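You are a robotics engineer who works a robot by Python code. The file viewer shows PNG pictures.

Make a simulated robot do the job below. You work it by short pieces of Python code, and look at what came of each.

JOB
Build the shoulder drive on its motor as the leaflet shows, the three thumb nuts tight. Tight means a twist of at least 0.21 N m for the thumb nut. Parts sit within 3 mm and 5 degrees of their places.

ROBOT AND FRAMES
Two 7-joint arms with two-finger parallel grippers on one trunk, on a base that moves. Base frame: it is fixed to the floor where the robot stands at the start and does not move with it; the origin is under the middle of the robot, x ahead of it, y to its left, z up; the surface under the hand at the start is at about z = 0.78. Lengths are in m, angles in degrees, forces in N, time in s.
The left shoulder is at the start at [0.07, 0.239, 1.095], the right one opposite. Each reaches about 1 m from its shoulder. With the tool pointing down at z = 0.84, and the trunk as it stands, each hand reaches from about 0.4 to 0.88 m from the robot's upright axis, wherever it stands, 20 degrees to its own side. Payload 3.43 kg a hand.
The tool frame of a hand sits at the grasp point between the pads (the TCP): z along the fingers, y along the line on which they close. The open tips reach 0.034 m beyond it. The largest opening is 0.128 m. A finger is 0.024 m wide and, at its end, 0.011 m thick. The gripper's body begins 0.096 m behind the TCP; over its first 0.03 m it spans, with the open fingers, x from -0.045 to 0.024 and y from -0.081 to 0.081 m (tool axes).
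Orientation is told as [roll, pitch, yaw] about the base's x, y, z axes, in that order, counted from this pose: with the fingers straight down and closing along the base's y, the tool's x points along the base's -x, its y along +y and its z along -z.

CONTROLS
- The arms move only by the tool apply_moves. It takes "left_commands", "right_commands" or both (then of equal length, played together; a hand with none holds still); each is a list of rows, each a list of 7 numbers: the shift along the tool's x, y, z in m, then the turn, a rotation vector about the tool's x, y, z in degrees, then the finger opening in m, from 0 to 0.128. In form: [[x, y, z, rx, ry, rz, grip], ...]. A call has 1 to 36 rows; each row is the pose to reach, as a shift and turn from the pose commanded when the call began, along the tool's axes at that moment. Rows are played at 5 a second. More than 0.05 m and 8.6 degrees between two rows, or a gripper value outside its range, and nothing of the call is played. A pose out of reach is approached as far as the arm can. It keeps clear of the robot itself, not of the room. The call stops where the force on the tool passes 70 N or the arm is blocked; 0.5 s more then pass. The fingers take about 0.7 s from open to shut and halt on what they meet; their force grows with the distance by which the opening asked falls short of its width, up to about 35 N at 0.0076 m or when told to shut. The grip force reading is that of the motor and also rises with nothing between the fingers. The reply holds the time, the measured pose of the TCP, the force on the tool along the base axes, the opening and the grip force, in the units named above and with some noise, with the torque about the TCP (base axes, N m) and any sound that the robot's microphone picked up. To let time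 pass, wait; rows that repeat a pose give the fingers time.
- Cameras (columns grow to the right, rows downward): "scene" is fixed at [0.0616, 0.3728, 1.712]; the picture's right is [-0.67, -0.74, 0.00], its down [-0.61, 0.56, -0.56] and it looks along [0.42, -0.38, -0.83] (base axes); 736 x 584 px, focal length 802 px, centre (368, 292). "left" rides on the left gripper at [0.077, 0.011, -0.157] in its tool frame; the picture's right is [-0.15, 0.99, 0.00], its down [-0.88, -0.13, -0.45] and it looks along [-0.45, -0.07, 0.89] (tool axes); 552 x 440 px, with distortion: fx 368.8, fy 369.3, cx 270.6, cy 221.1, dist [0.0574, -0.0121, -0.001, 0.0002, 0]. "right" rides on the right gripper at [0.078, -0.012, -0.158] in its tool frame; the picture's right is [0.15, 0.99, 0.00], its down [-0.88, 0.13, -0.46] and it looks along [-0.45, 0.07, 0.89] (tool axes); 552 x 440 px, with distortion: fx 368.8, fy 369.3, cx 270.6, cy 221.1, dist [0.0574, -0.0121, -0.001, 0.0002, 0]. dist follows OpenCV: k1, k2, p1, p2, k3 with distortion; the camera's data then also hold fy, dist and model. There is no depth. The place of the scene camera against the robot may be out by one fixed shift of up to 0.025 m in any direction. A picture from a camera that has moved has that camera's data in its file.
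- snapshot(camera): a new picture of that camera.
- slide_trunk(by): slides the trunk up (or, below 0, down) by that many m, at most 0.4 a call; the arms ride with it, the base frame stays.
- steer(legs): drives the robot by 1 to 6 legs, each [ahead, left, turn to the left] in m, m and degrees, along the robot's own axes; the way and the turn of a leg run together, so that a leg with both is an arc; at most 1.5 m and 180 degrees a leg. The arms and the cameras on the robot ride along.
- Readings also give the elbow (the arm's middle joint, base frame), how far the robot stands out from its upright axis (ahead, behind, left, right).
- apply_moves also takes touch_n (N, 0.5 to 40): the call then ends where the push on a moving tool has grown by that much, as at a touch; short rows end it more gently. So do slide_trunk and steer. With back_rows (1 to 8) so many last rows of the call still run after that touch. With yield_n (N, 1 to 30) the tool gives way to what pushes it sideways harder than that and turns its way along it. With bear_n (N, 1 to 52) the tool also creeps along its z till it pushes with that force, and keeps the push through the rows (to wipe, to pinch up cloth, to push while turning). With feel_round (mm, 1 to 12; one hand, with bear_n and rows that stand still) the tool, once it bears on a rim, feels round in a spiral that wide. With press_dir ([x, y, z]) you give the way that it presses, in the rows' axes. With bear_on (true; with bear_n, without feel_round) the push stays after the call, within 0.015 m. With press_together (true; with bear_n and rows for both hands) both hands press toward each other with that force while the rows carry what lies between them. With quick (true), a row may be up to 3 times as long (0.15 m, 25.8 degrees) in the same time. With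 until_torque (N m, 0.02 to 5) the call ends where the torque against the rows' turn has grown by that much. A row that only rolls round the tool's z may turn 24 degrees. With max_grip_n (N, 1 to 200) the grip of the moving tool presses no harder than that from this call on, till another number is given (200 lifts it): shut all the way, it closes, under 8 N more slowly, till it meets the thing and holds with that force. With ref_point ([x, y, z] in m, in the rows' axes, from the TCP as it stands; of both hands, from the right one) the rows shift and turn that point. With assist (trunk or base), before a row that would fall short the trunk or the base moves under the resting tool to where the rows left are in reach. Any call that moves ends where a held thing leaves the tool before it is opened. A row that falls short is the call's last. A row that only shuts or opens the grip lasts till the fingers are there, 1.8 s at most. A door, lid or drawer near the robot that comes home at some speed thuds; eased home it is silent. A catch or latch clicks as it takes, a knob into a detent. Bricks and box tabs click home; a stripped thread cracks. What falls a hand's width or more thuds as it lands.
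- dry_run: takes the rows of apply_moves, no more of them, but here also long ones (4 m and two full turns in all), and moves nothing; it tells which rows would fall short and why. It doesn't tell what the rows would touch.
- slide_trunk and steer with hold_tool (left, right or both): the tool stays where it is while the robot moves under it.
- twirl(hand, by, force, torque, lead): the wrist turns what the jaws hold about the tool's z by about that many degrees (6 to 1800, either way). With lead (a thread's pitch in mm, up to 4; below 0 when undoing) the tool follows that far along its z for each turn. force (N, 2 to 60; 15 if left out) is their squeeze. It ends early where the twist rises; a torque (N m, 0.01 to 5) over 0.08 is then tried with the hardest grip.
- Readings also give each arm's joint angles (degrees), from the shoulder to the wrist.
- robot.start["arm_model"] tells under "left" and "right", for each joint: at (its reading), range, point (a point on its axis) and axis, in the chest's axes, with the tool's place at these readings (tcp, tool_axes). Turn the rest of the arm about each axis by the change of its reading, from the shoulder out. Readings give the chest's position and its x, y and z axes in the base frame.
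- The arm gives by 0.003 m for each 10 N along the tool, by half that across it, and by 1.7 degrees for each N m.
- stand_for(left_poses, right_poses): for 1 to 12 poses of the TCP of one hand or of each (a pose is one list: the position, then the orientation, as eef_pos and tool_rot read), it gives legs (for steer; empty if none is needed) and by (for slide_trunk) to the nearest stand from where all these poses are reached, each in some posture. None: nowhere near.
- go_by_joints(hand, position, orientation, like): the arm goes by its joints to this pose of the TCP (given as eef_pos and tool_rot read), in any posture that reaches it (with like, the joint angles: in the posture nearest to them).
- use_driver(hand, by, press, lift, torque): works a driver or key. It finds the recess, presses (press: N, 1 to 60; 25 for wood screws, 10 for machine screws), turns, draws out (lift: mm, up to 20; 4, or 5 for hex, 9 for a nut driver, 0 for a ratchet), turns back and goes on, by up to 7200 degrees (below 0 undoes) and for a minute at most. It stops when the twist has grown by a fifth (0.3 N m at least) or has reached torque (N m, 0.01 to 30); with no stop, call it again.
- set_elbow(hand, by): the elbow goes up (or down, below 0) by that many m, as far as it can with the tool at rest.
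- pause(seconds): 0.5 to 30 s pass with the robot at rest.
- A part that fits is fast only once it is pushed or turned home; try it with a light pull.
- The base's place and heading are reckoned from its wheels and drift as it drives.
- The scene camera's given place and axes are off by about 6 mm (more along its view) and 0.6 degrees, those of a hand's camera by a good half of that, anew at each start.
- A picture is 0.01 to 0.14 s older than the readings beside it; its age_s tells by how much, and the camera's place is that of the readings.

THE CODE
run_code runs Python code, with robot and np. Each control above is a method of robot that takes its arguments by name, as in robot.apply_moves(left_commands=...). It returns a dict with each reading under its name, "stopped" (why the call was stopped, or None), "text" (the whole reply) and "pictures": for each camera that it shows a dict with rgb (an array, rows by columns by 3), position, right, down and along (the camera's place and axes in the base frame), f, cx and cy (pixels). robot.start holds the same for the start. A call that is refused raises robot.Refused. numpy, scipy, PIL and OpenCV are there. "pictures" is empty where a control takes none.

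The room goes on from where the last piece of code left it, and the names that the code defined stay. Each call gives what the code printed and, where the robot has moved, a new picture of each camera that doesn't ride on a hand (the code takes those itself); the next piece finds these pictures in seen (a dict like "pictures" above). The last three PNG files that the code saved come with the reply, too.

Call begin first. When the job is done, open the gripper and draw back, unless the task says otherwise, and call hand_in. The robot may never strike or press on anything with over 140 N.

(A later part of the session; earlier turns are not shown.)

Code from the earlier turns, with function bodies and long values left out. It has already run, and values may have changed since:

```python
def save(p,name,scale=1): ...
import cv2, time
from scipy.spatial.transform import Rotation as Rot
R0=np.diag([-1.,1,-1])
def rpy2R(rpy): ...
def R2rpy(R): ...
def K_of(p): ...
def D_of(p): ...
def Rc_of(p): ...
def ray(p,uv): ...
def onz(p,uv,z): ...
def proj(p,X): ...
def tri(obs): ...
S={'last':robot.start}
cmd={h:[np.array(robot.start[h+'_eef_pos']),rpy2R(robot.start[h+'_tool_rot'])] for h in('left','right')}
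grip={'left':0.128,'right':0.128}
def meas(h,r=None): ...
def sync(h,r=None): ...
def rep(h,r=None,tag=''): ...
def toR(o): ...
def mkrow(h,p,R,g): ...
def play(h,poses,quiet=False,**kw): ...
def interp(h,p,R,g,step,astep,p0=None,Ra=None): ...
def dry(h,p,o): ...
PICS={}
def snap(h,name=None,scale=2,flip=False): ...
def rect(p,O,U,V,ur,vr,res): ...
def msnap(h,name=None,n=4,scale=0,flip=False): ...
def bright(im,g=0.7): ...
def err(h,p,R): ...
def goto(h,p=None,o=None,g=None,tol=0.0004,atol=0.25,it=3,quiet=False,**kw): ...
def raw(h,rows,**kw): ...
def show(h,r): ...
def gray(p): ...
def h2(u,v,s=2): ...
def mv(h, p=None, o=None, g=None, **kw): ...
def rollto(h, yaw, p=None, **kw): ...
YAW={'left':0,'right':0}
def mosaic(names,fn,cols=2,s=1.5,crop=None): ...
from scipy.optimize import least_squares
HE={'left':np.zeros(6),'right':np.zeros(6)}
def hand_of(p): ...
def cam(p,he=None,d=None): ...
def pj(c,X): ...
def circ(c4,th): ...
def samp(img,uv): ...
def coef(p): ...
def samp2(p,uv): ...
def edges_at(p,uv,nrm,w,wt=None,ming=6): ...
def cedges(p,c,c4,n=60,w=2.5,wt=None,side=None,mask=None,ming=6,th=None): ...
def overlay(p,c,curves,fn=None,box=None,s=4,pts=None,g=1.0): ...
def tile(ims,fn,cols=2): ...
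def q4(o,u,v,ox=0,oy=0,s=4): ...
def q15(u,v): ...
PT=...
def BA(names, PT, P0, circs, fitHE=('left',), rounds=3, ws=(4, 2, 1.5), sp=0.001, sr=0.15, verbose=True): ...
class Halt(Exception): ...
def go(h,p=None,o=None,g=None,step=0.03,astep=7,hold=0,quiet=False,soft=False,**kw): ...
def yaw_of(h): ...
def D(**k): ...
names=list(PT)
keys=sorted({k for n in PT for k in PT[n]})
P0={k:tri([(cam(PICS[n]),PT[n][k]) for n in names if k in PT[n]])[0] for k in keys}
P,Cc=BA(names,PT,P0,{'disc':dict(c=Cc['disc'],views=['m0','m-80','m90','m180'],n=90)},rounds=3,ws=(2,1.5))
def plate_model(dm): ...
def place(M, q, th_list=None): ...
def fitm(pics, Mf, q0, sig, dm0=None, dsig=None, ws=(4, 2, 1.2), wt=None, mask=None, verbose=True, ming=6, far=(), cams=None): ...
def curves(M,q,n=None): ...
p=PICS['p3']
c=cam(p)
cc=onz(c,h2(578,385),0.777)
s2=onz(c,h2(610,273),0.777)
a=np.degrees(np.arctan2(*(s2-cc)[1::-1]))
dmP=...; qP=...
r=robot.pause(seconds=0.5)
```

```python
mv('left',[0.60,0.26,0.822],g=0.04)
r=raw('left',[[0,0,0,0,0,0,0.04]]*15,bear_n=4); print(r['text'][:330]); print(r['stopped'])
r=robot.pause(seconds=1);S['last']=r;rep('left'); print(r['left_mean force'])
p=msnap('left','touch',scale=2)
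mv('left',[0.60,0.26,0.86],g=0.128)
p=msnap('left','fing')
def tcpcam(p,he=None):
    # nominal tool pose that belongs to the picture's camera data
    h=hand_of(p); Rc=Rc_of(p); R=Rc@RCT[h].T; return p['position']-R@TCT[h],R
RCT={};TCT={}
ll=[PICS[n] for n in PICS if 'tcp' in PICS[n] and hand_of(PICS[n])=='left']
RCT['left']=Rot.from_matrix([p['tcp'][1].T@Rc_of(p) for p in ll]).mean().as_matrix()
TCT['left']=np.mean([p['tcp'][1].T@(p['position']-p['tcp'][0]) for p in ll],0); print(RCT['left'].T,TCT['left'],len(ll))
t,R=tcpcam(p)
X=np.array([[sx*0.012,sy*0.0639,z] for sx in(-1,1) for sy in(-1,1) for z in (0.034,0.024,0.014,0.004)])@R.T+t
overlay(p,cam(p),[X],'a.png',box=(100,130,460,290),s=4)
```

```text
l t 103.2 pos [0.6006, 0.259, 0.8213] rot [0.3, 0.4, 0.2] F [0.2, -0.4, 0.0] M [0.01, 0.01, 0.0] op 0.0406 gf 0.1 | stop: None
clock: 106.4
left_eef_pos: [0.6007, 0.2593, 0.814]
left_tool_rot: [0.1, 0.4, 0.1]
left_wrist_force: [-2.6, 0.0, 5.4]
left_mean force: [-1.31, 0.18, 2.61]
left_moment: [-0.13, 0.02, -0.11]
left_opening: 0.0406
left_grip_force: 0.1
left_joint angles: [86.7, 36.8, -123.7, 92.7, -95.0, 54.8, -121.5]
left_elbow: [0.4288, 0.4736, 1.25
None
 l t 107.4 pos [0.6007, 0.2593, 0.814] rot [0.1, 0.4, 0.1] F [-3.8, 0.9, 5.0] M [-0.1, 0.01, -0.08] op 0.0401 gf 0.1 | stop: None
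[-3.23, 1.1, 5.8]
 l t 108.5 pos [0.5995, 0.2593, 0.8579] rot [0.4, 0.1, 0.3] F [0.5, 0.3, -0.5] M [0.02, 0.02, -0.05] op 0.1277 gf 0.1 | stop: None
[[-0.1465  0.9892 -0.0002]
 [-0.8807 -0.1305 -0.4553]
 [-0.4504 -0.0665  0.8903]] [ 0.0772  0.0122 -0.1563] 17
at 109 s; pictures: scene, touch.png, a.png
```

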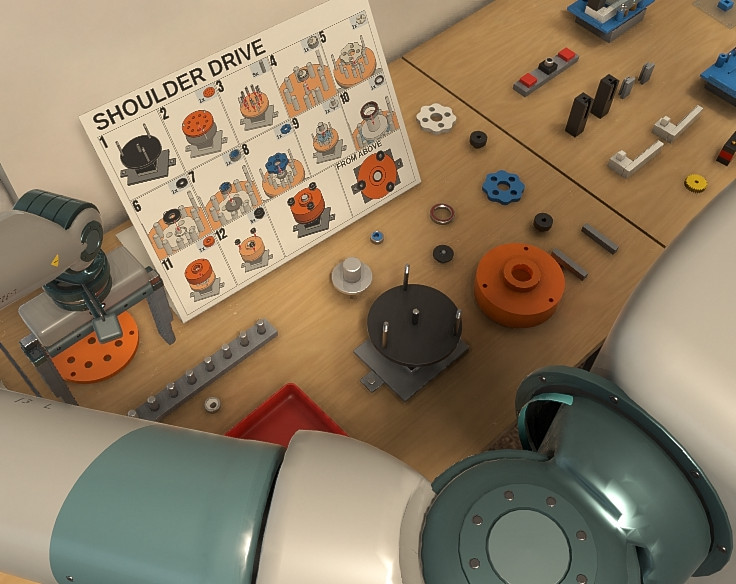

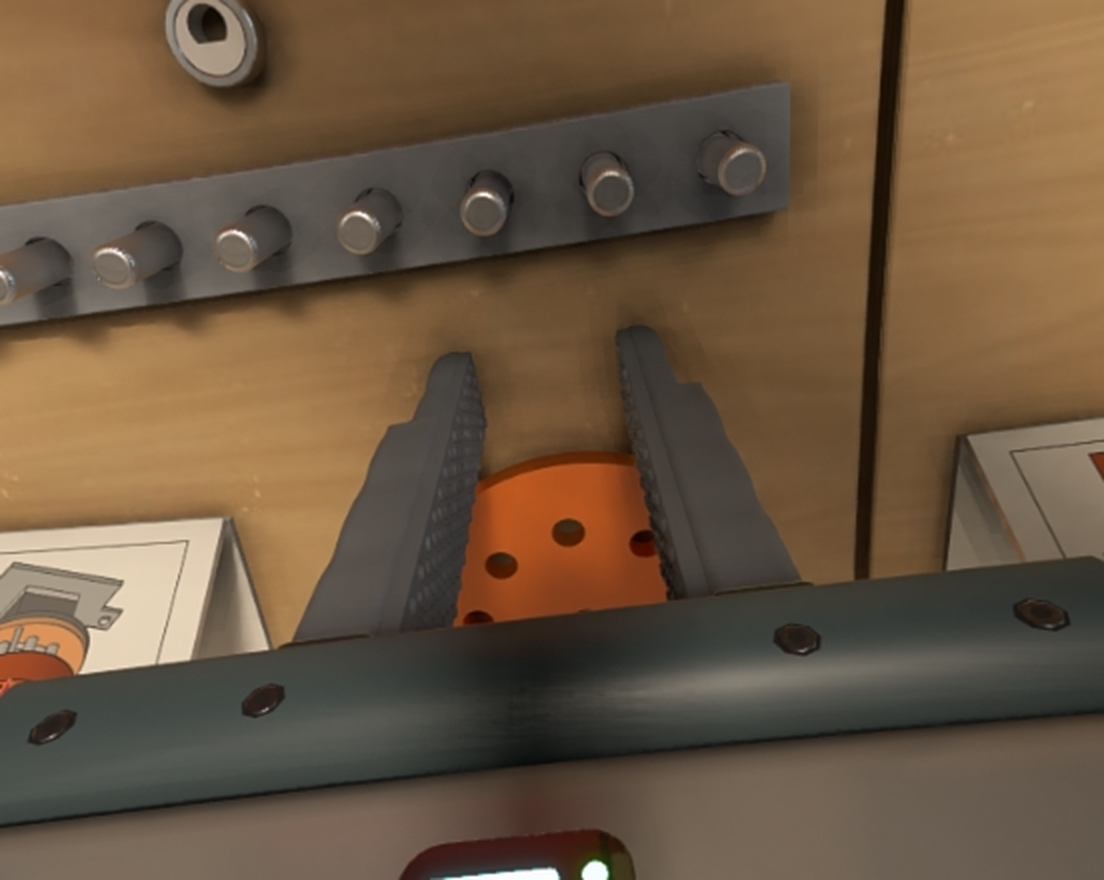

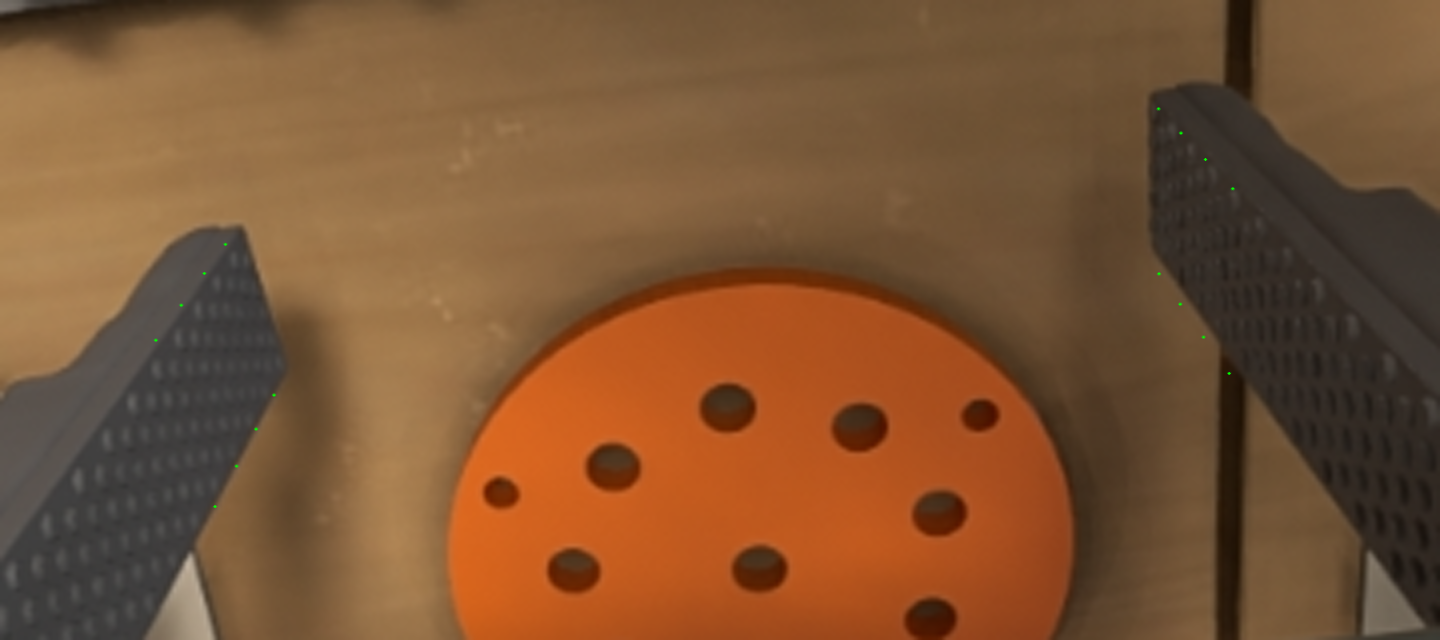

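```python
TIP={'left':[((0.012,-0.0639,0.034),q4((100,130),243,228)),((-0.012,-0.0639,0.034),q4((100,130),286,368)),((0.012,0.0639,0.034),q4((100,130),1151,94)),((-0.012,0.0639,0.034),q4((100,130),1152,247))]}
def toolcam(h,he=None):
    p={'hand':h,'position':TCT[h],'right':RCT[h][:,0],'down':RCT[h][:,1],'along':RCT[h][:,2],'f':368.8,'fy':369.3,'cx':270.6,'cy':221.1,'dist':np.array([0.0574,-0.0121,-0.001,0.0002,0]),'rgb':None}
    return cam(p,he)
def BA(names,PT,P0,circs,fitHE=('left',),rounds=3,ws=(4,2,1.5),sp=0.001,sr=0.12,zpri={},verbose=True):
    pk=list(P0); ck=list(circs); hk=list(fitHE)
    x=np.r_[np.concatenate([HE[h] for h in hk]) if hk else [],np.concatenate([PICS[n].get('d',np.zeros(6)) for n in names]),np.concatenate([P0[k] for k in pk]) if pk else [],np.concatenate([circs[k]['c'] for k in ck]) if ck else []]
    def un(x):
        i=0;he=dict(HE);ds={};P={};Cc={}
        for h in hk: he[h]=x[i:i+6];i+=6
        for n in names: ds[n]=x[i:i+6];i+=6
        for k in pk: P[k]=x[i:i+3];i+=3
        for k in ck: Cc[k]=x[i:i+4];i+=4
        return he,ds,P,Cc
    for it in range(rounds):
        he,ds,P,Cc=un(x); E=[]
        if it>0 or not pk:
          for k in ck:
            for n in circs[k].get('views',names):
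                p=PICS[n];c=cam(p,he[hand_of(p)],ds[n])
                th,e,nr=cedges(p,c,Cc[k],circs[k].get('n',60),ws[min(it-(1 if pk else 0),len(ws)-1)],circs[k].get('wt'),circs[k].get('side'),circs[k].get('mask'))
                if len(th): E.append((k,n,th,e,nr))
        def res(x,parts=False):
            he,ds,P,Cc=un(x); cs={n:cam(PICS[n],he[hand_of(PICS[n])],ds[n]) for n in names}
            a=[(pj(cs[n],np.array([P[k] for k in PT[n] if k in P]))-np.array([uv for k,uv in PT[n].items() if k in P])).ravel()/0.3 for n in names if n in PT and any(k in P for k in PT[n])]
            b=[((pj(cs[n],circ(Cc[k],th))-e)*nr).sum(1)/0.3 for k,n,th,e,nr in E]
            a=np.concatenate(a) if a else np.zeros(0); b=np.concatenate(b) if b else np.zeros(0)
            t=[(pj(toolcam(h,he[h]),np.array([q[0] for q in TIP[h]]))-np.array([q[1] for q in TIP[h]])).ravel()/0.7 for h in hk if h in TIP]
            if parts: return a*0.3,b*0.3,t
            rb=lambda r:np.sign(r)*np.sqrt(2*np.log1p(r*r/2))
            pr_=t+[np.r_[ds[n][:3]/sp,ds[n][3:]/np.radians(sr)] for n in names]+[np.r_[he[h][:3]/0.005,he[h][3:]/np.radians(0.4)] for h in hk]
            pr_+=[(Cc[k]-np.array(circs[k]['c']))/np.array(circs[k].get('sig',[0.02]*4)) for k in ck]
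            pr_+=[np.array([(P[k][2]-z)/s]) for k,(z,s) in zpri.items()]
            return np.r_[a if it==0 else rb(a),rb(b),np.concatenate(pr_)]
        x=least_squares(res,x,x_scale=0.001,max_nfev=20).x
    he,ds,P,Cc=un(x); a,b,t=res(x,True)
    for h in hk: HE[h]=he[h].copy()
    for n in names: PICS[n]['d']=ds[n].copy()
    if verbose:
        print('rms pts',np.sqrt(np.mean(a**2)) if len(a) else 0,'edge mad',np.median(abs(b)) if len(b) else 0,len(b),'tips',[np.round(q*0.7,1) for q in t])
        for h in hk: print('HE',h,he[h][:3]*1000,np.degrees(he[h][3:]),'tool',RCT[h]@he[h][:3]*1000)
        for n in names: print(' ',n,np.round(ds[n][:3]*1000,1),np.round(np.degrees(ds[n][3:]),2))
        for k in pk: print(k,P[k])
        for k in ck: print(k,np.round(Cc[k],5))
    return P,Cc
PT['p3']={k:h2(*v) for k,v in dict(n1=(406,43),n2=(354,106),n3=(303,167),n4=(257,223),n5=(213,275),n6=(172,323),n7=(132,368),n8=(96,412),n9=(59,452),wcam=(145,180),s1=(468,414),s2=(610,273),b1=(497,380),b2=(518,332),b3=(570,307),b4=(625,321)).items()}
PT['touch']={k:h2(*v) for k,v in dict(n1=(742,169),n2=(611,192),n3=(485,213),n4=(359,232),n5=(235,250),n6=(114,267),b2=(568,532),b1=(501,565),lf=(230,518)).items()}
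PT['fing']={k:q4((100,130),*v) for k,v in dict(s1=(501,493),b1=(613,467),b2=(728,408),b3=(860,427),s2=(980,415),b4=(939,513)).items()}
names=list(PT)
P,_=BA(names,PT,P,{},rounds=2,zpri={'b2':(0.786,0.0015)},verbose=False)
P,Cc=BA(names,PT,P,{'disc':dict(c=[0.397,-0.0477,P['near'][2]-0.0525,0.059],views=['m0','m-80','m90','m180'],n=90)},rounds=3,ws=(2,1.5),zpri={'b2':(0.786,0.0015)})
```

```text
rms pts 0.41413384465175146 edge mad 0.11292133616569291 343 tips [array([-0.3, -1. ,  0.7,  0.9, -0.4, -0.9, -0.4,  1.3])]
HE left [-1.4872  0.2768 -7.2936] [-0.2445 -0.3558  0.234 ] tool [ 3.2595 -1.0223 -6.6194]
  m0 [-0.1  0.2  0.4] [-0.03  0.05  0.03]
  m-80 [ 0.9 -0.4  0.1] [-0.06 -0.06  0.03]
  m90 [-1.1  0.7  0. ] [ 0.01 -0.01  0.04]
  m180 [ 0.7 -0.1 -1. ] [ 0.09 -0.01 -0.05]
  t0 [ 0.3  0.1 -0.1] [ 0.01 -0.05 -0.03]
  p0 [-0.8 -0.3 -0. ] [0.07 0.18 0.01]
  p1 [-0.3 -0.1  0.2] [0.02 0.14 0.09]
  p2 [0.9 0.8 1. ] [-0.   -0.08 -0.03]
  p3 [-0.3 -0.3  0.4] [-0.01 -0.05  0.03]
  touch [ 0.4 -0.7 -1.3] [-0.02 -0.14 -0.13]
  fing [-0.5  0.1  0.9] [-0.02 -0.    0.04]
b1 [0.659  0.2352 0.7853]
b2 [0.6498 0.258  0.7849]
b3 [0.6575 0.2815 0.7848]
b4 [0.6784 0.2946 0.7846]
cA [ 0.3908 -0.1759  0.8154]
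cB [ 0.3165 -0.2243  0.8152]
far [ 0.4415 -0.0735  0.9022]
left [0.3969 0.0036 0.902 ]
lf [0.6324 0.1523 0.7791]
n1 [0.5472 0.3088 0.809 ]
n2 [0.5474 0.2807 0.808 ]
n3 [0.5473 0.2522 0.8085]
n4 [0.5474 0.2241 0.8087]
n5 [0.5472 0.1958 0.809 ]
n6 [0.5471 0.1681 0.8098]
n7 [0.5471 0.1399 0.8079]
n8 [0.5471 0.1118 0.8083]
n9 [0.5465 0.084  0.8093]
near [ 0.3523 -0.0736  0.9025]
out [ 0.528  -0.058   0.8277]
s1 [0.6617 0.2132 0.7848]
s2 [0.6584 0.3034 0.7846]
shaft [ 0.3973 -0.0474  0.876 ]
spacer [ 0.4765 -0.1864  0.797 ]
tab [0.3967 0.0238 0.7883]
wcam [0.5055 0.196  0.7846]
disc [ 0.3969 -0.0478  0.8494  0.0592]
at 109 s; pictures: none, as the robot has not moved
```

```python
def rel(h,d=(0,0,0),dyaw=0,g=None,step=0.02,hold=2,quiet=False,tilt=None,**kw):
    # relative move in base axes
    Rm=meas(h)[1]; d=np.array(d,float); g=grip[h] if g is None else g
    rv=np.array([0,0,dyaw],float)+(np.r_[tilt,0] if tilt is not None else 0)
    n=max(1,int(np.ceil(np.linalg.norm(d)/step)),int(np.ceil(np.linalg.norm(rv)/kw.pop('astep',6))))
    rows=[list(Rm.T@d*i/n)+list(Rm.T@rv*i/n)+[g] for i in range(1,n+1)]; rows+=[rows[-1]]*min(hold,36-n)
    r=raw(h,rows,**kw); grip[h]=g; YAW[h]=yaw_of(h)
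    if not quiet or r['stopped']: rep(h,r)
    if 'out of reach' in r['text']: print(r['text']); raise Halt('reach')
    return r
def setg(h,g,n=2,**kw):
    r=raw(h,[[0,0,0,0,0,0,g]]*n,**kw); grip[h]=g; rep(h,r); return r
def tool_of(p):
    # tool pose that belongs to the corrected camera of this picture
    h=hand_of(p); c=cam(p); tc=toolcam(h); R=c['Rc']@tc['Rc'].T; return c['position']-R@tc['position'],R
def fingermask(h,op):
    tc=toolcam(h); polys=[]
    for s in(-1,1):
        X=np.array([[x,s*(op/2+y),z] for x in(-0.014,0.014) for (y,z) in[(-0.0008,0.037),(0.012,0.037),(0.02,0.0),(-0.0008,-0.09),(0.035,-0.09)]])
        polys.append(cv2.convexHull(pj(tc,X).astype(np.float32)))
    m=np.ones((440,552),np.uint8)
    for q in polys: cv2.fillConvexPoly(m,q.round().astype(np.int32),0)
    pts=[(0,335),(552,274),(552,440),(0,440)] if h=='left' else [(0,285),(552,349),(552,440),(0,440)]
    cv2.fillConvexPoly(m,np.array(pts,np.int32),0)
    return m
def fmask(h,op):
    m=fingermask(h,op)
    return lambda uv,p=None: m[np.clip(uv[:,1].round().astype(int),0,439),np.clip(uv[:,0].round().astype(int),0,551)]>0
mv('left',[0.62,0.26,0.89])
rollto('left',10,[0.686,0.2595,0.865])
p=msnap('left','g1')
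qP,dmP=fitm([p],plate_model,[0.686,0.2595,0.786,122,0,0],[.01,.01,1e-5,5,1e-3,1e-3],dmP,[.003]*6,far=(0,),ws=(5,3,2,1.2),mask=fmask('left',0.128))
t,R=tool_of(p); print('plate - tcp',qP[:3]-t,R2rpy(R))
overlay(p,cam(p),curves(plate_model(dmP),qP),'a.png',box=(0,0,552,400),s=2)
```

```text
l t 109.4 pos [0.6201, 0.2603, 0.891] rot [0.4, 0.2, 0.2] F [-0.1, -0.6, 0.2] M [0.01, -0.01, 0.0] op 0.1277 gf 0.1 | stop: None
 l t 110.7 pos [0.6855, 0.2585, 0.8647] rot [-0.2, 0.1, 9.7] F [-0.2, 0.2, 0.8] M [-0.01, -0.01, 0.0] op 0.1277 gf 0.0 | stop: None
q [0.6855 0.2583 0.786 ] [121.99   0.    -0.  ] dm [59.86 35.93  5.14 51.88  3.33  5.36] mad 0.05 n 245 in 245
plate - tcp [-0.0007  0.0002 -0.0798] [-0.3021  0.1143  9.6546]
at 111 s; pictures: scene, a.png
```

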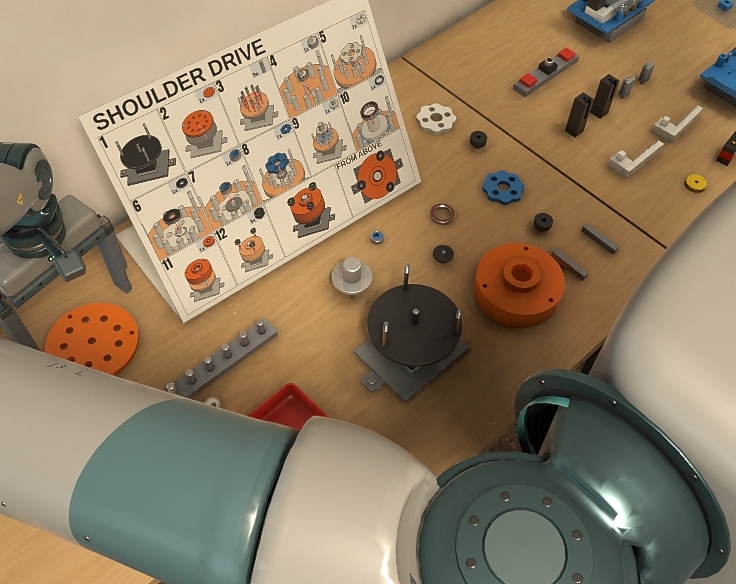

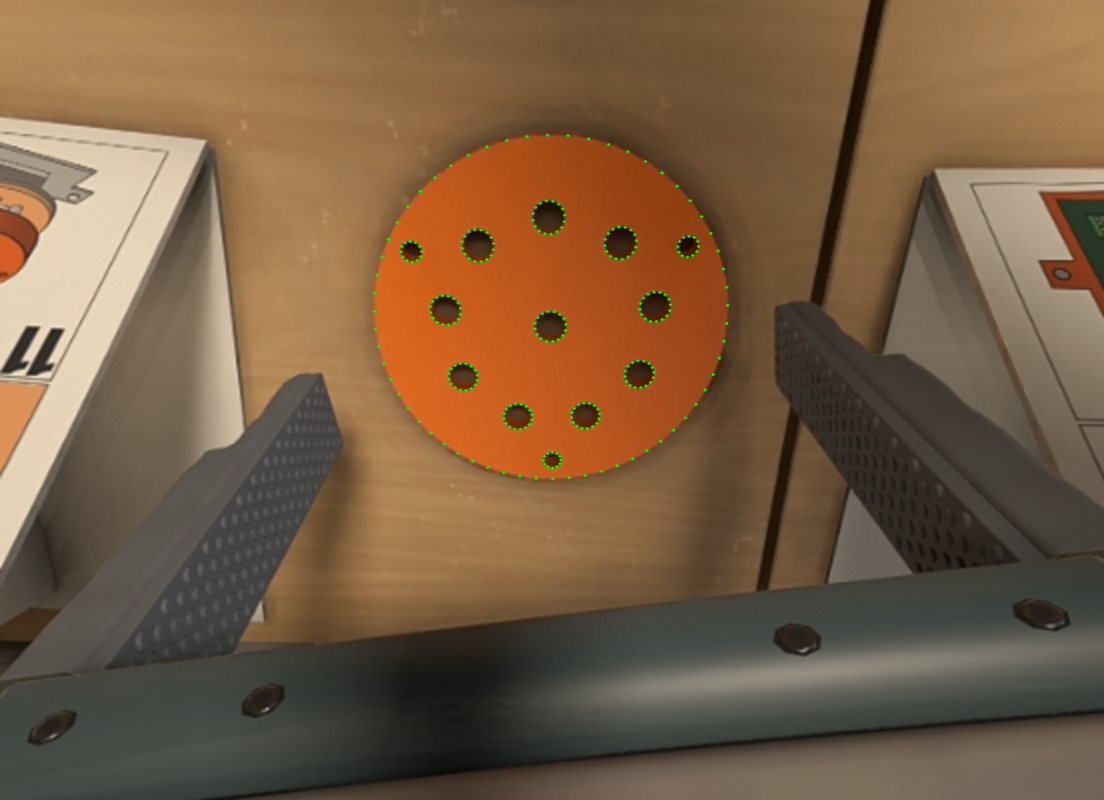

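```python
DMP=np.array([0.060,0.036,0.00515,0.052,0.00333,0.00537]); MP=plate_model(DMP)
rel('left',[-0.0007,0.0002,-0.040],tilt=[0.25,-0.1])
p=msnap('left')
qP,_=fitm([p],MP,qP,[.01,.01,.01,5,1e-3,1e-3],far=(0,),ws=(5,3,2,1.2),mask=fmask('left',0.128))
t,R=tool_of(p); d=qP[:3]-t; print('plate - tcp',d,R2rpy(R))
rel('left',[d[0],d[1],0])
r=rel('left',[0,0,-0.016],step=0.001,hold=0,touch_n=3)
p=msnap('left','g2',scale=2)
qP,_=fitm([p],MP,qP,[.01,.01,.01,5,1,1],far=(0,),ws=(5,3,2,1.2),mask=fmask('left',0.128))
t,R=tool_of(p); d=qP[:3]-t; print('plate - tcp',d,R2rpy(R))
```

```text
l t 111.7 pos [0.6858, 0.2593, 0.8249] rot [0.0, -0.2, 10.2] F [0.7, -0.1, 0.5] M [0.0, 0.05, 0.0] op 0.1277 gf 0.0 | stop: None
q [0.6864 0.2597 0.7848] [122.04   0.    -0.  ] dm [] mad 0.07 n 244 in 244
plate - tcp [-0.0004  0.0006 -0.0405] [ 0.0786 -0.2102 10.1789]
 l t 112.4 pos [0.6847, 0.2597, 0.8249] rot [0.0, -0.2, 10.1] F [-0.8, 0.3, 0.1] M [0.04, -0.01, -0.02] op 0.1277 gf 0.0 | stop: None
 l t 115.7 pos [0.6849, 0.259, 0.8134] rot [0.0, -0.2, 10.1] F [-0.4, 0.6, 0.1] M [0.05, -0.01, 0.02] op 0.1277 gf 0.1 | stop: stopped in row 14 (left hand): the force on the tool changed by as much as was asked; the commanded pose now lies on the row's line, as far along as the tool got
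q [0.6868 0.2599 0.7858] [122.03   0.07  -0.13] dm [] mad 0.08 n 241 in 241
plate - tcp [-0.     -0.0006 -0.029 ] [ 0.0204 -0.2578 10.1248]
at 116 s; pictures: scene, g2.png
```

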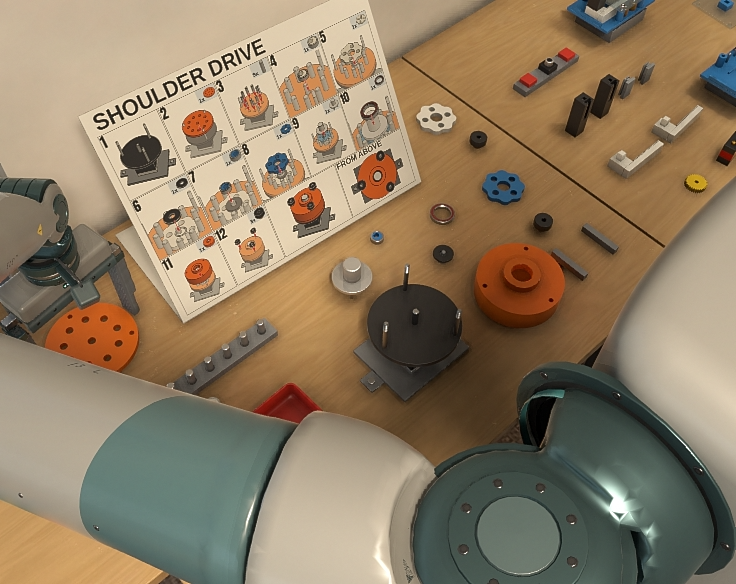

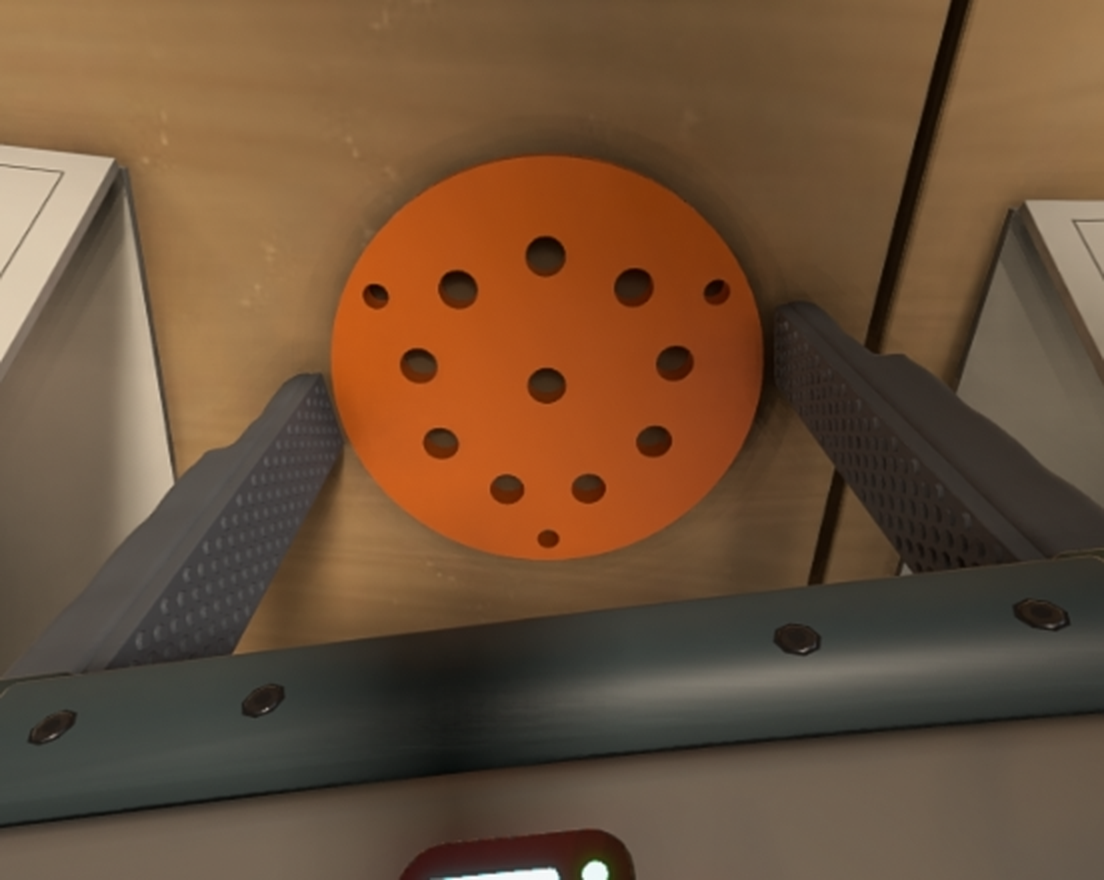

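```python
setg('left',0.105,n=3,max_grip_n=30)
rel('left',[0,0,0.03],step=0.005)
r=robot.pause(seconds=1); S['last']=r; print(r['left_mean force'],r['left_opening'],r['left_grip_force'])
def held(h,M,q0,sig,p=None,op=None,**kw):
    # pose of a held part in the tool frame, given as if the tool stood at the origin pointing down with yaw 0
    p=p or msnap(h); tc=toolcam(h); c=dict(tc); c['position']=R0@tc['position']; c['Rc']=R0@tc['Rc']
    for k,i in(('right',0),('down',1),('along',2)): c[k]=c['Rc'][:,i]
    op=S['last'][h+'_opening'] if op is None else op
    kw.setdefault('mask',fmask(h,op))
    q,dm=fitm([p],M,q0,sig,cams=[c],**kw); held.c=c; held.p=p
    return q,dm
qH,_=held('left',MP,[0,0,-0.029,112,0,0],[.01,.01,.01,5,3,3],far=(0,),ws=(5,3,2,1.2))
overlay(held.p,held.c,curves(MP,qH),'a.png',box=(100,40,460,320),s=3)
```

```text
l t 116.9 pos [0.6849, 0.2592, 0.8135] rot [0.0, -0.1, 10.1] F [0.6, 0.3, -0.2] M [-0.01, -0.02, 0.01] op 0.1191 gf 27.3 | stop: None
 l t 118.6 pos [0.6854, 0.2599, 0.8434] rot [0.0, -0.1, 10.1] F [-0.3, -0.1, -0.7] M [-0.02, -0.01, -0.01] op 0.1191 gf 27.4 | stop: None
[0.07, 0.17, -0.69] 0.1191 27.7
q [-0.0001 -0.0001 -0.0291] [111.88   0.01   0.07] dm [] mad 0.08 n 233 in 232
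at 120 s; pictures: scene, a.png
```

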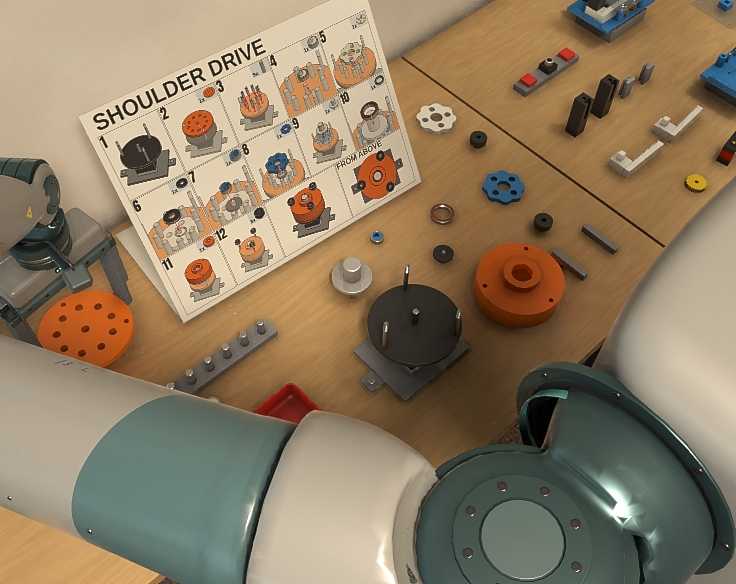

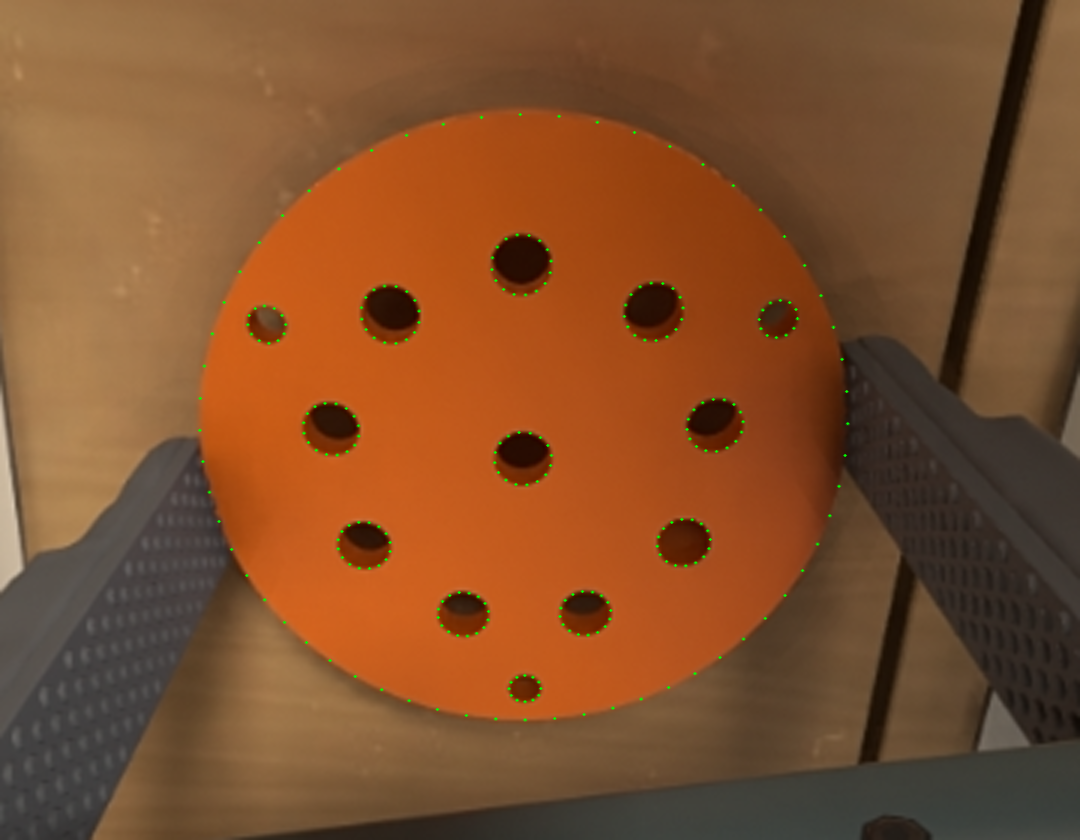

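```python
mv('left',[0.64,0.26,0.90],step=0.015)
mv('left',[0.55,0.20,0.965],step=0.02)
rollto('left',-21.6,[0.397+0.045,-0.0478-0.018,0.965],step=0.02)
msnap('left','q1')
rollto('left',-21.6,[0.397,-0.0478,0.95],step=0.01)
msnap('left','q2')
mosaic(['q1','q2'],'a.png',cols=1,s=2.4,crop=(0,0,552,330))
```

```text
l t 121.3 pos [0.6393, 0.2609, 0.8989] rot [0.0, 0.0, 10.1] F [-0.1, -0.4, -0.4] M [-0.02, -0.02, 0.02] op 0.1191 gf 27.4 | stop: None
 l t 123.1 pos [0.5498, 0.1993, 0.9678] rot [0.0, -0.1, 10.1] F [-0.2, -0.7, 0.3] M [0.0, -0.02, -0.01] op 0.1191 gf 27.5 | stop: None
 l t 127.8 pos [0.4404, -0.0646, 0.9631] rot [0.0, 0.1, -21.9] F [-0.3, 0.7, -0.2] M [0.0, 0.01, -0.01] op 0.1191 gf 27.1 | stop: None
 l t 129.2 pos [0.3963, -0.0485, 0.9497] rot [0.1, 0.0, -21.5] F [0.2, 0.5, -0.7] M [0.0, 0.0, 0.01] op 0.1191 gf 27.7 | stop: None
at 129 s; pictures: scene, a.png
```

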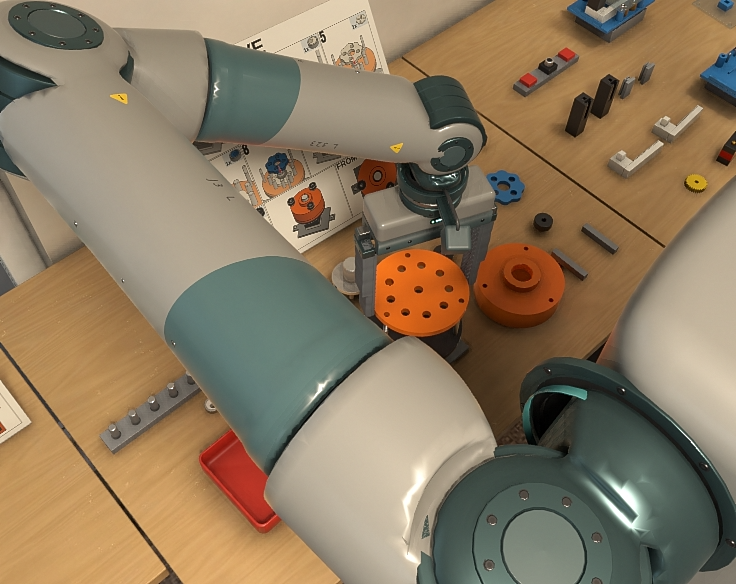

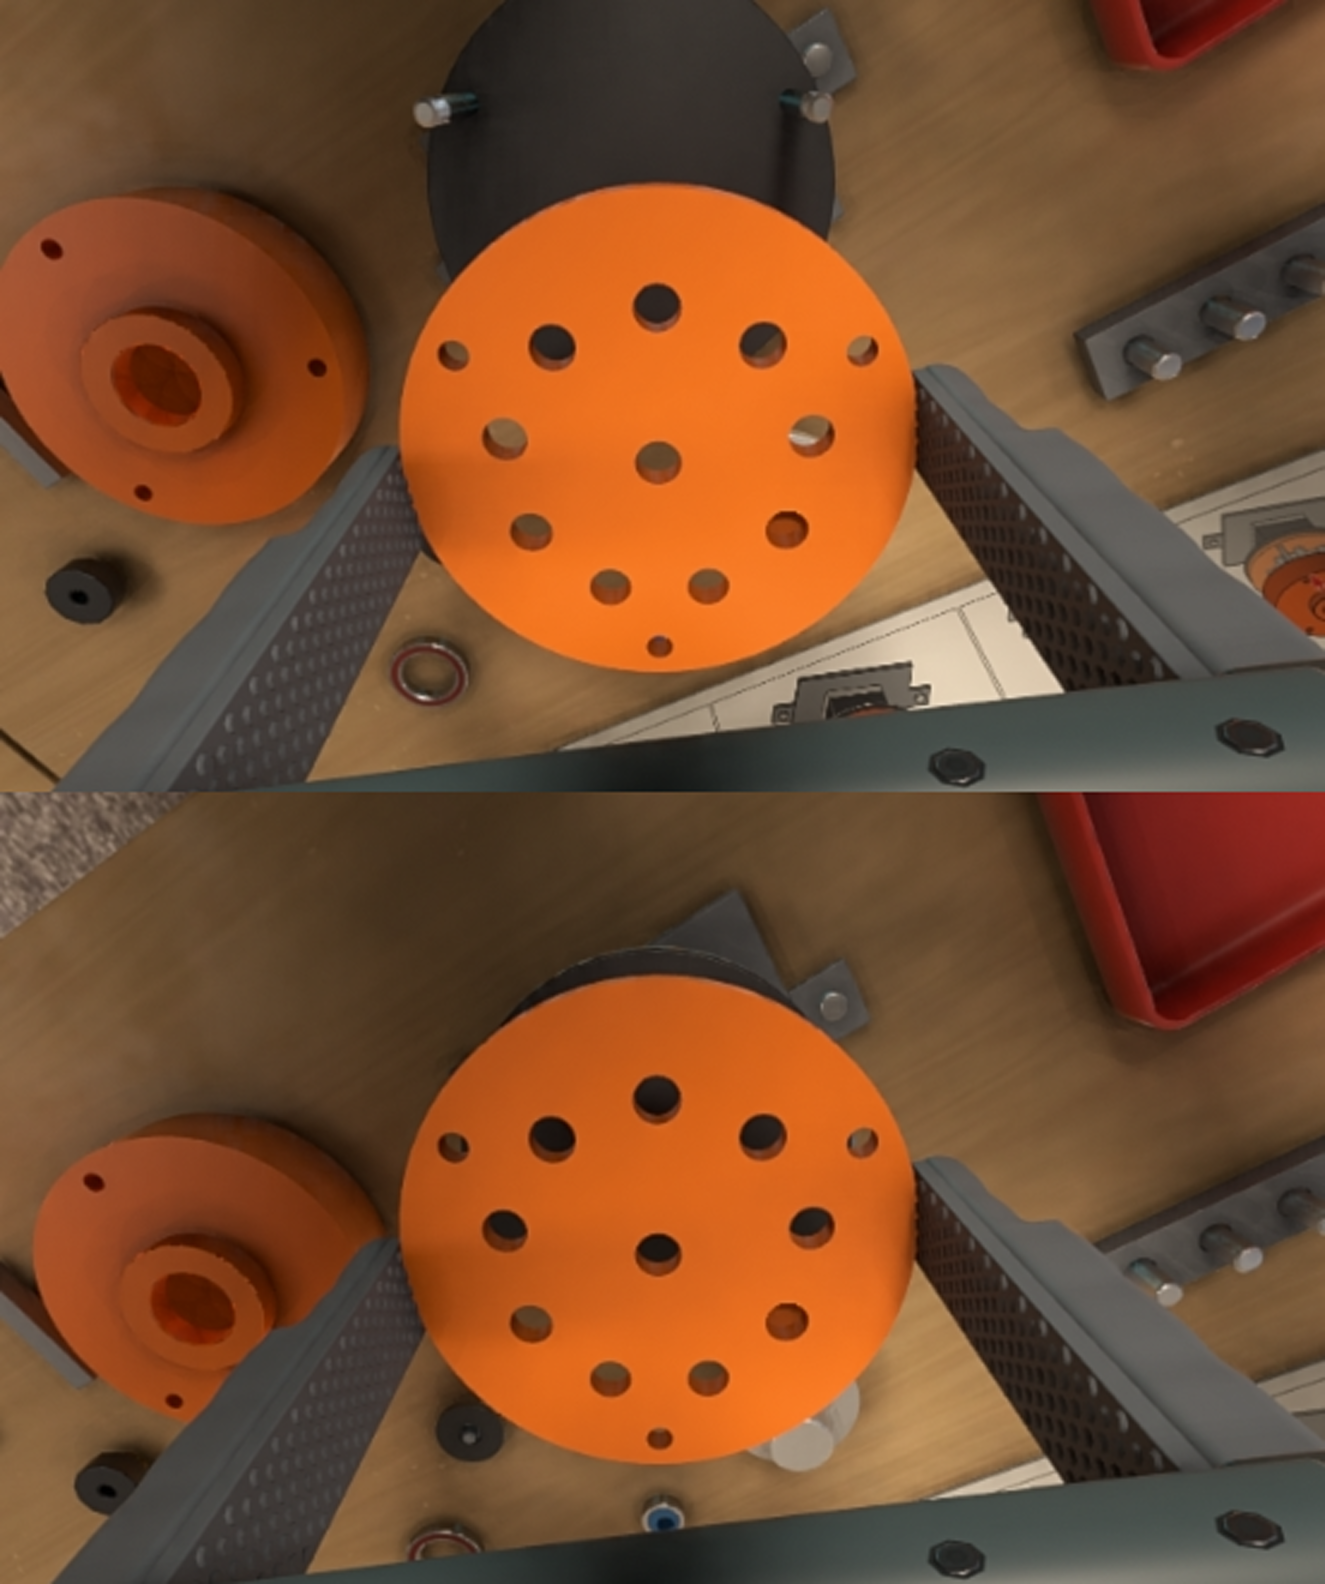

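```python
def q24(u,v): return ((u+0.5)/2.4-0.5,((v%792)+0.5)/2.4-0.5)
PT['q1']={k:q24(*v) for k,v in dict(near=(425,114),left=(818,107),tab=(817,57),cA=(317,367),cB=(51,249),cC=(143,492),nutB=(78,596),n9=(1165,366),n8=(1251,324)).items()}
PT['q2']={k:q24(*v) for k,v in dict(tab=(833,1006),cB=(93,1182),cC=(174,1400),nutB=(103,1490),spacer=(468,1437),bcam=(662,1519),out=(802,1444),n9=(1169,1293),n8=(1247,1260),bc=(736,890)).items()}
PT['m0'].update(cC=q15(7,230),bcam=q15(312,420),bc=q4((166,25),667,32))
PT['m-80'].update(bc=q4((165,29),962,33,800))
PT['t0'].update(bc=h2(430,23))
names=list(PT)
for k in ['cC','nutB','bcam','bc']: P[k]=tri([(cam(PICS[n]),PT[n][k]) for n in names if k in PT[n]])[0]
P,_=BA(names,PT,P,{},rounds=2,zpri={'b2':(0.786,0.0015)},verbose=False)
platemask=lambda uv:(((uv[:,0]-274)/112)**2+((uv[:,1]-178)/106)**2>1)
P,Cc=BA(names,PT,P,{'disc':dict(c=[0.397,-0.0477,0.849,0.060],sig=[.01,.01,.01,.0002],views=['m0','m-80','m90','m180'],n=90),'disc2':dict(c=[0.397,-0.0477,0.849,0.060],views=[])},rounds=3,ws=(2,1.5),zpri={'b2':(0.786,0.0015)})
t,R=tool_of(PICS['q2']); print(t,R2rpy(R))
def holes(t,R,q,M,idx): 
    F=Rot.from_rotvec(np.radians([q[4],q[5],0])).as_matrix()@Rot.from_euler('z',q[3],degrees=True).as_matrix()
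    return np.array([(R@R0.T)@(F@np.array(M[i][:3])+q[:3])+t for i in idx])
qH,_=held('left',MP,qH,[.01,.01,.01,5,3,3],p=PICS['q2'],far=(0,),ws=(3,2,1.2))
print(holes(t,R,qH,MP,[11,12,13])-np.array([P['left'],P['near'],P['far']]))
```

```text
rms pts 0.42131100026522605 edge mad 0.10577792709811043 336 tips [array([-0.2, -0.8,  0.7,  1.1, -0.7, -0.7, -0.6,  1.4])]
HE left [-1.493   0.3361 -7.5123] [-0.2079 -0.3461  0.2631] tool [ 3.3065 -1.0213 -6.8411]
  m0 [-0.4 -0.3 -0.2] [-0.09  0.09 -0.03]
  m-80 [ 1.  -0.8 -0.4] [-0.03 -0.06  0.01]
  m90 [-0.9 -0.3 -0.5] [-0.06  0.02  0.04]
  m180 [ 1.1 -0.5 -1.6] [ 0.01 -0.05 -0.03]
  t0 [0.3 0.3 0.3] [ 0.03 -0.07 -0.03]
  p0 [-0.5  0.1  0. ] [0.08 0.17 0.03]
  p1 [-0.2  0.   0.3] [0.02 0.13 0.1 ]
  p2 [0.8 0.8 1.1] [-0.01 -0.07 -0.02]
  p3 [-0.4 -0.5  0.5] [-0.03 -0.04  0.03]
  touch [ 0.4 -0.6 -1. ] [-0.02 -0.15 -0.12]
  fing [-0.4  0.2  1. ] [-0.01 -0.01  0.04]
  q1 [-1.2  1.1  0.1] [ 0.07  0.02 -0.02]
  q2 [0.3 0.5 0.6] [-0.03 -0.04  0.04]
b1 [0.6584 0.2355 0.7863]
b2 [0.6494 0.2582 0.7858]
b3 [0.6571 0.2816 0.7858]
b4 [0.6779 0.2947 0.7856]
cA [ 0.3907 -0.1787  0.8107]
cB [ 0.3155 -0.2276  0.8111]
far [ 0.4421 -0.0746  0.8993]
left [0.397  0.0034 0.8993]
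lf [0.6319 0.1529 0.7803]
n1 [0.547  0.3088 0.8101]
n2 [0.5472 0.2809 0.8091]
n3 [0.5471 0.2524 0.8095]
n4 [0.5472 0.2244 0.8097]
n5 [0.547  0.1963 0.81  ]
n6 [0.5469 0.1687 0.8108]
n7 [0.5469 0.1405 0.8088]
n8 [0.547  0.1126 0.8097]
n9 [0.5462 0.0848 0.8103]
near [ 0.352  -0.0746  0.8999]
out [ 0.5279 -0.0581  0.8281]
s1 [0.6611 0.2136 0.7859]
s2 [0.6579 0.3035 0.7856]
shaft [ 0.3973 -0.0482  0.8728]
spacer [ 0.4776 -0.1892  0.7919]
tab [0.3967 0.0237 0.7839]
wcam [0.5054 0.1965 0.7857]
cC [ 0.3958 -0.2684  0.8107]
nutB [ 0.4187 -0.3399  0.7955]
bcam [ 0.5646 -0.1411  0.7848]
bc [0.348  0.0111 0.7807]
disc [ 0.3969 -0.0486  0.8456  0.0599]
disc2 [ 0.397  -0.0477  0.849   0.06  ]
[ 0.3972 -0.0478  0.9496] [ -0.0496  -0.0368 -21.3204]
q [-0.0003 -0.     -0.0289] [111.84  -0.03   0.16] dm [] mad 0.07 n 234 in 234
[[-0.0006  0.0009  0.0214]
 [ 0.0002  0.0005  0.021 ]
 [ 0.      0.0013  0.0213]]
at 129 s; pictures: none, as the robot has not moved
```

```python
def locate(p,obs,sp=0.001,sr=0.12,verbose=True):
    X=np.array([o[0] for o in obs]);uv=np.array([o[1] for o in obs])
    def res(d):
        r=(pj(cam(p,None,d),X)-uv).ravel()/0.25
        return np.r_[np.sign(r)*np.sqrt(2*np.log1p(r*r/2)),d[:3]/sp,d[3:]/np.radians(sr)]
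    d=least_squares(lambda d:np.r_[(pj(cam(p,None,d),X)-uv).ravel()/0.5,d[:3]/sp,d[3:]/np.radians(sr)],np.zeros(6),x_scale=1e-3).x
    d=least_squares(res,d,x_scale=1e-3).x; p['d']=d
    e=pj(cam(p),X)-uv
    if verbose: print('locate d',np.round(d[:3]*1000,1),np.round(np.degrees(d[3:]),2),'mad',np.round(np.median(abs(e)),2),'max',np.round(abs(e).max(),2),len(X))
def track(ref,p,X,win=13,mask=None):
    cr=cam(ref); p.pop('d',None); c=cam(p); a=pj(cr,X).astype(np.float32); b=pj(c,X).astype(np.float32)
    b1,st,_=cv2.calcOpticalFlowPyrLK(gray(ref),gray(p),a.reshape(-1,1,2),b.reshape(-1,1,2).copy(),winSize=(win,win),maxLevel=0,flags=cv2.OPTFLOW_USE_INITIAL_FLOW,criteria=(3,50,0.003))
    b1=b1.reshape(-1,2); ok=(st.ravel()==1)&(np.linalg.norm(b1-b,axis=1)<6)
    if mask is not None: ok&=mask(b1)&mask(a)
    locate(p,[(X[i],b1[i]) for i in range(len(X)) if ok[i]])
LM=np.array([P[k] for k in PT['q2']])
STUD=np.array([[0.397+0.052*np.cos(a),-0.0486+0.052*np.sin(a),0.8995] for a in np.radians([90,210,330])])
def plate_err():
    p=msnap('left','q3'); track(PICS['q2'],p,LM,mask=fmask('left',0.119)); t,R=tool_of(p)
    q,_=held('left',MP,qH,[.01,.01,.01,5,3,3],p=p,far=(0,),ws=(3,2,1.2))
    e=holes(t,R,q,MP,[11,12,13])-STUD; m=e.mean(0); rr=STUD-STUD.mean(0)
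    a=np.degrees(np.mean(np.cross(rr,e-m)[:,2])/0.052**2); print('err mm',np.round(m*1000,2),'yaw',round(a,2),'rot',R2rpy(R)); return m,a
rel('left',[0.0001,-0.0009,-0.010],step=0.004)
m,a=plate_err()
mosaic(['q3'],'a.png',cols=1,s=4,crop=(150,50,400,300))
```

```text
l t 130.3 pos [0.3981, -0.05, 0.9398] rot [0.1, 0.0, -21.5] F [0.2, 0.0, -1.1] M [-0.02, -0.02, 0.01] op 0.1191 gf 27.6 | stop: None
locate d [-0.7 -0.4 -0.4] [ 0.01 -0.03  0.1 ] mad 0.14 max 0.21 5
q [-0.0003 -0.     -0.0289] [111.84  -0.     0.13] dm [] mad 0.07 n 234 in 234
err mm [ 0.98 -0.17 10.68] yaw 0.57 rot [ -0.0401  -0.0569 -21.2692]
at 130 s; pictures: scene, a.png
```

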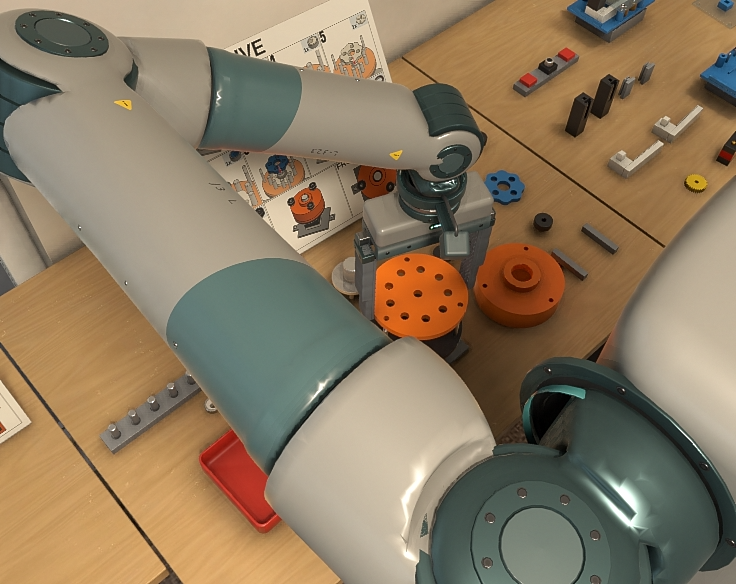

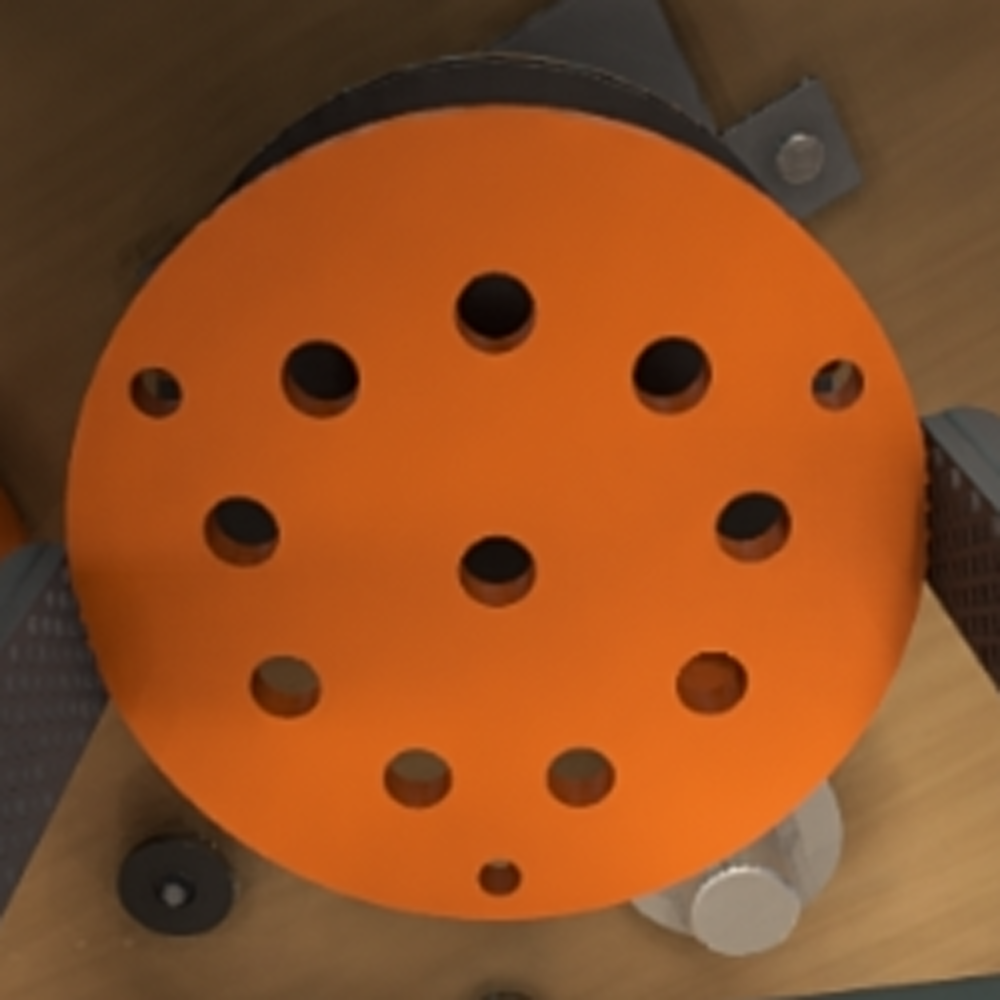

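```python
rel('left',[-0.0009,0.0002,-0.003],dyaw=-0.5,step=0.004)
m,a=plate_err()
mosaic(['q3'],'a.png',cols=1,s=4,crop=(150,50,400,300))
```

```text
l t 131.0 pos [0.3961, -0.0494, 0.9363] rot [0.0, 0.2, -21.8] F [0.4, 0.0, -1.0] M [0.02, 0.01, -0.02] op 0.1191 gf 27.8 | stop: None
locate d [0.2 0.6 0.4] [-0.   -0.05  0.1 ] mad 0.11 max 0.24 5
q [-0.0003 -0.     -0.0289] [111.84   0.     0.14] dm [] mad 0.06 n 234 in 234
err mm [-0.74  0.26  7.54] yaw 0.05 rot [  0.0001  -0.0266 -21.7934]
at 131 s; pictures: scene, a.png
```

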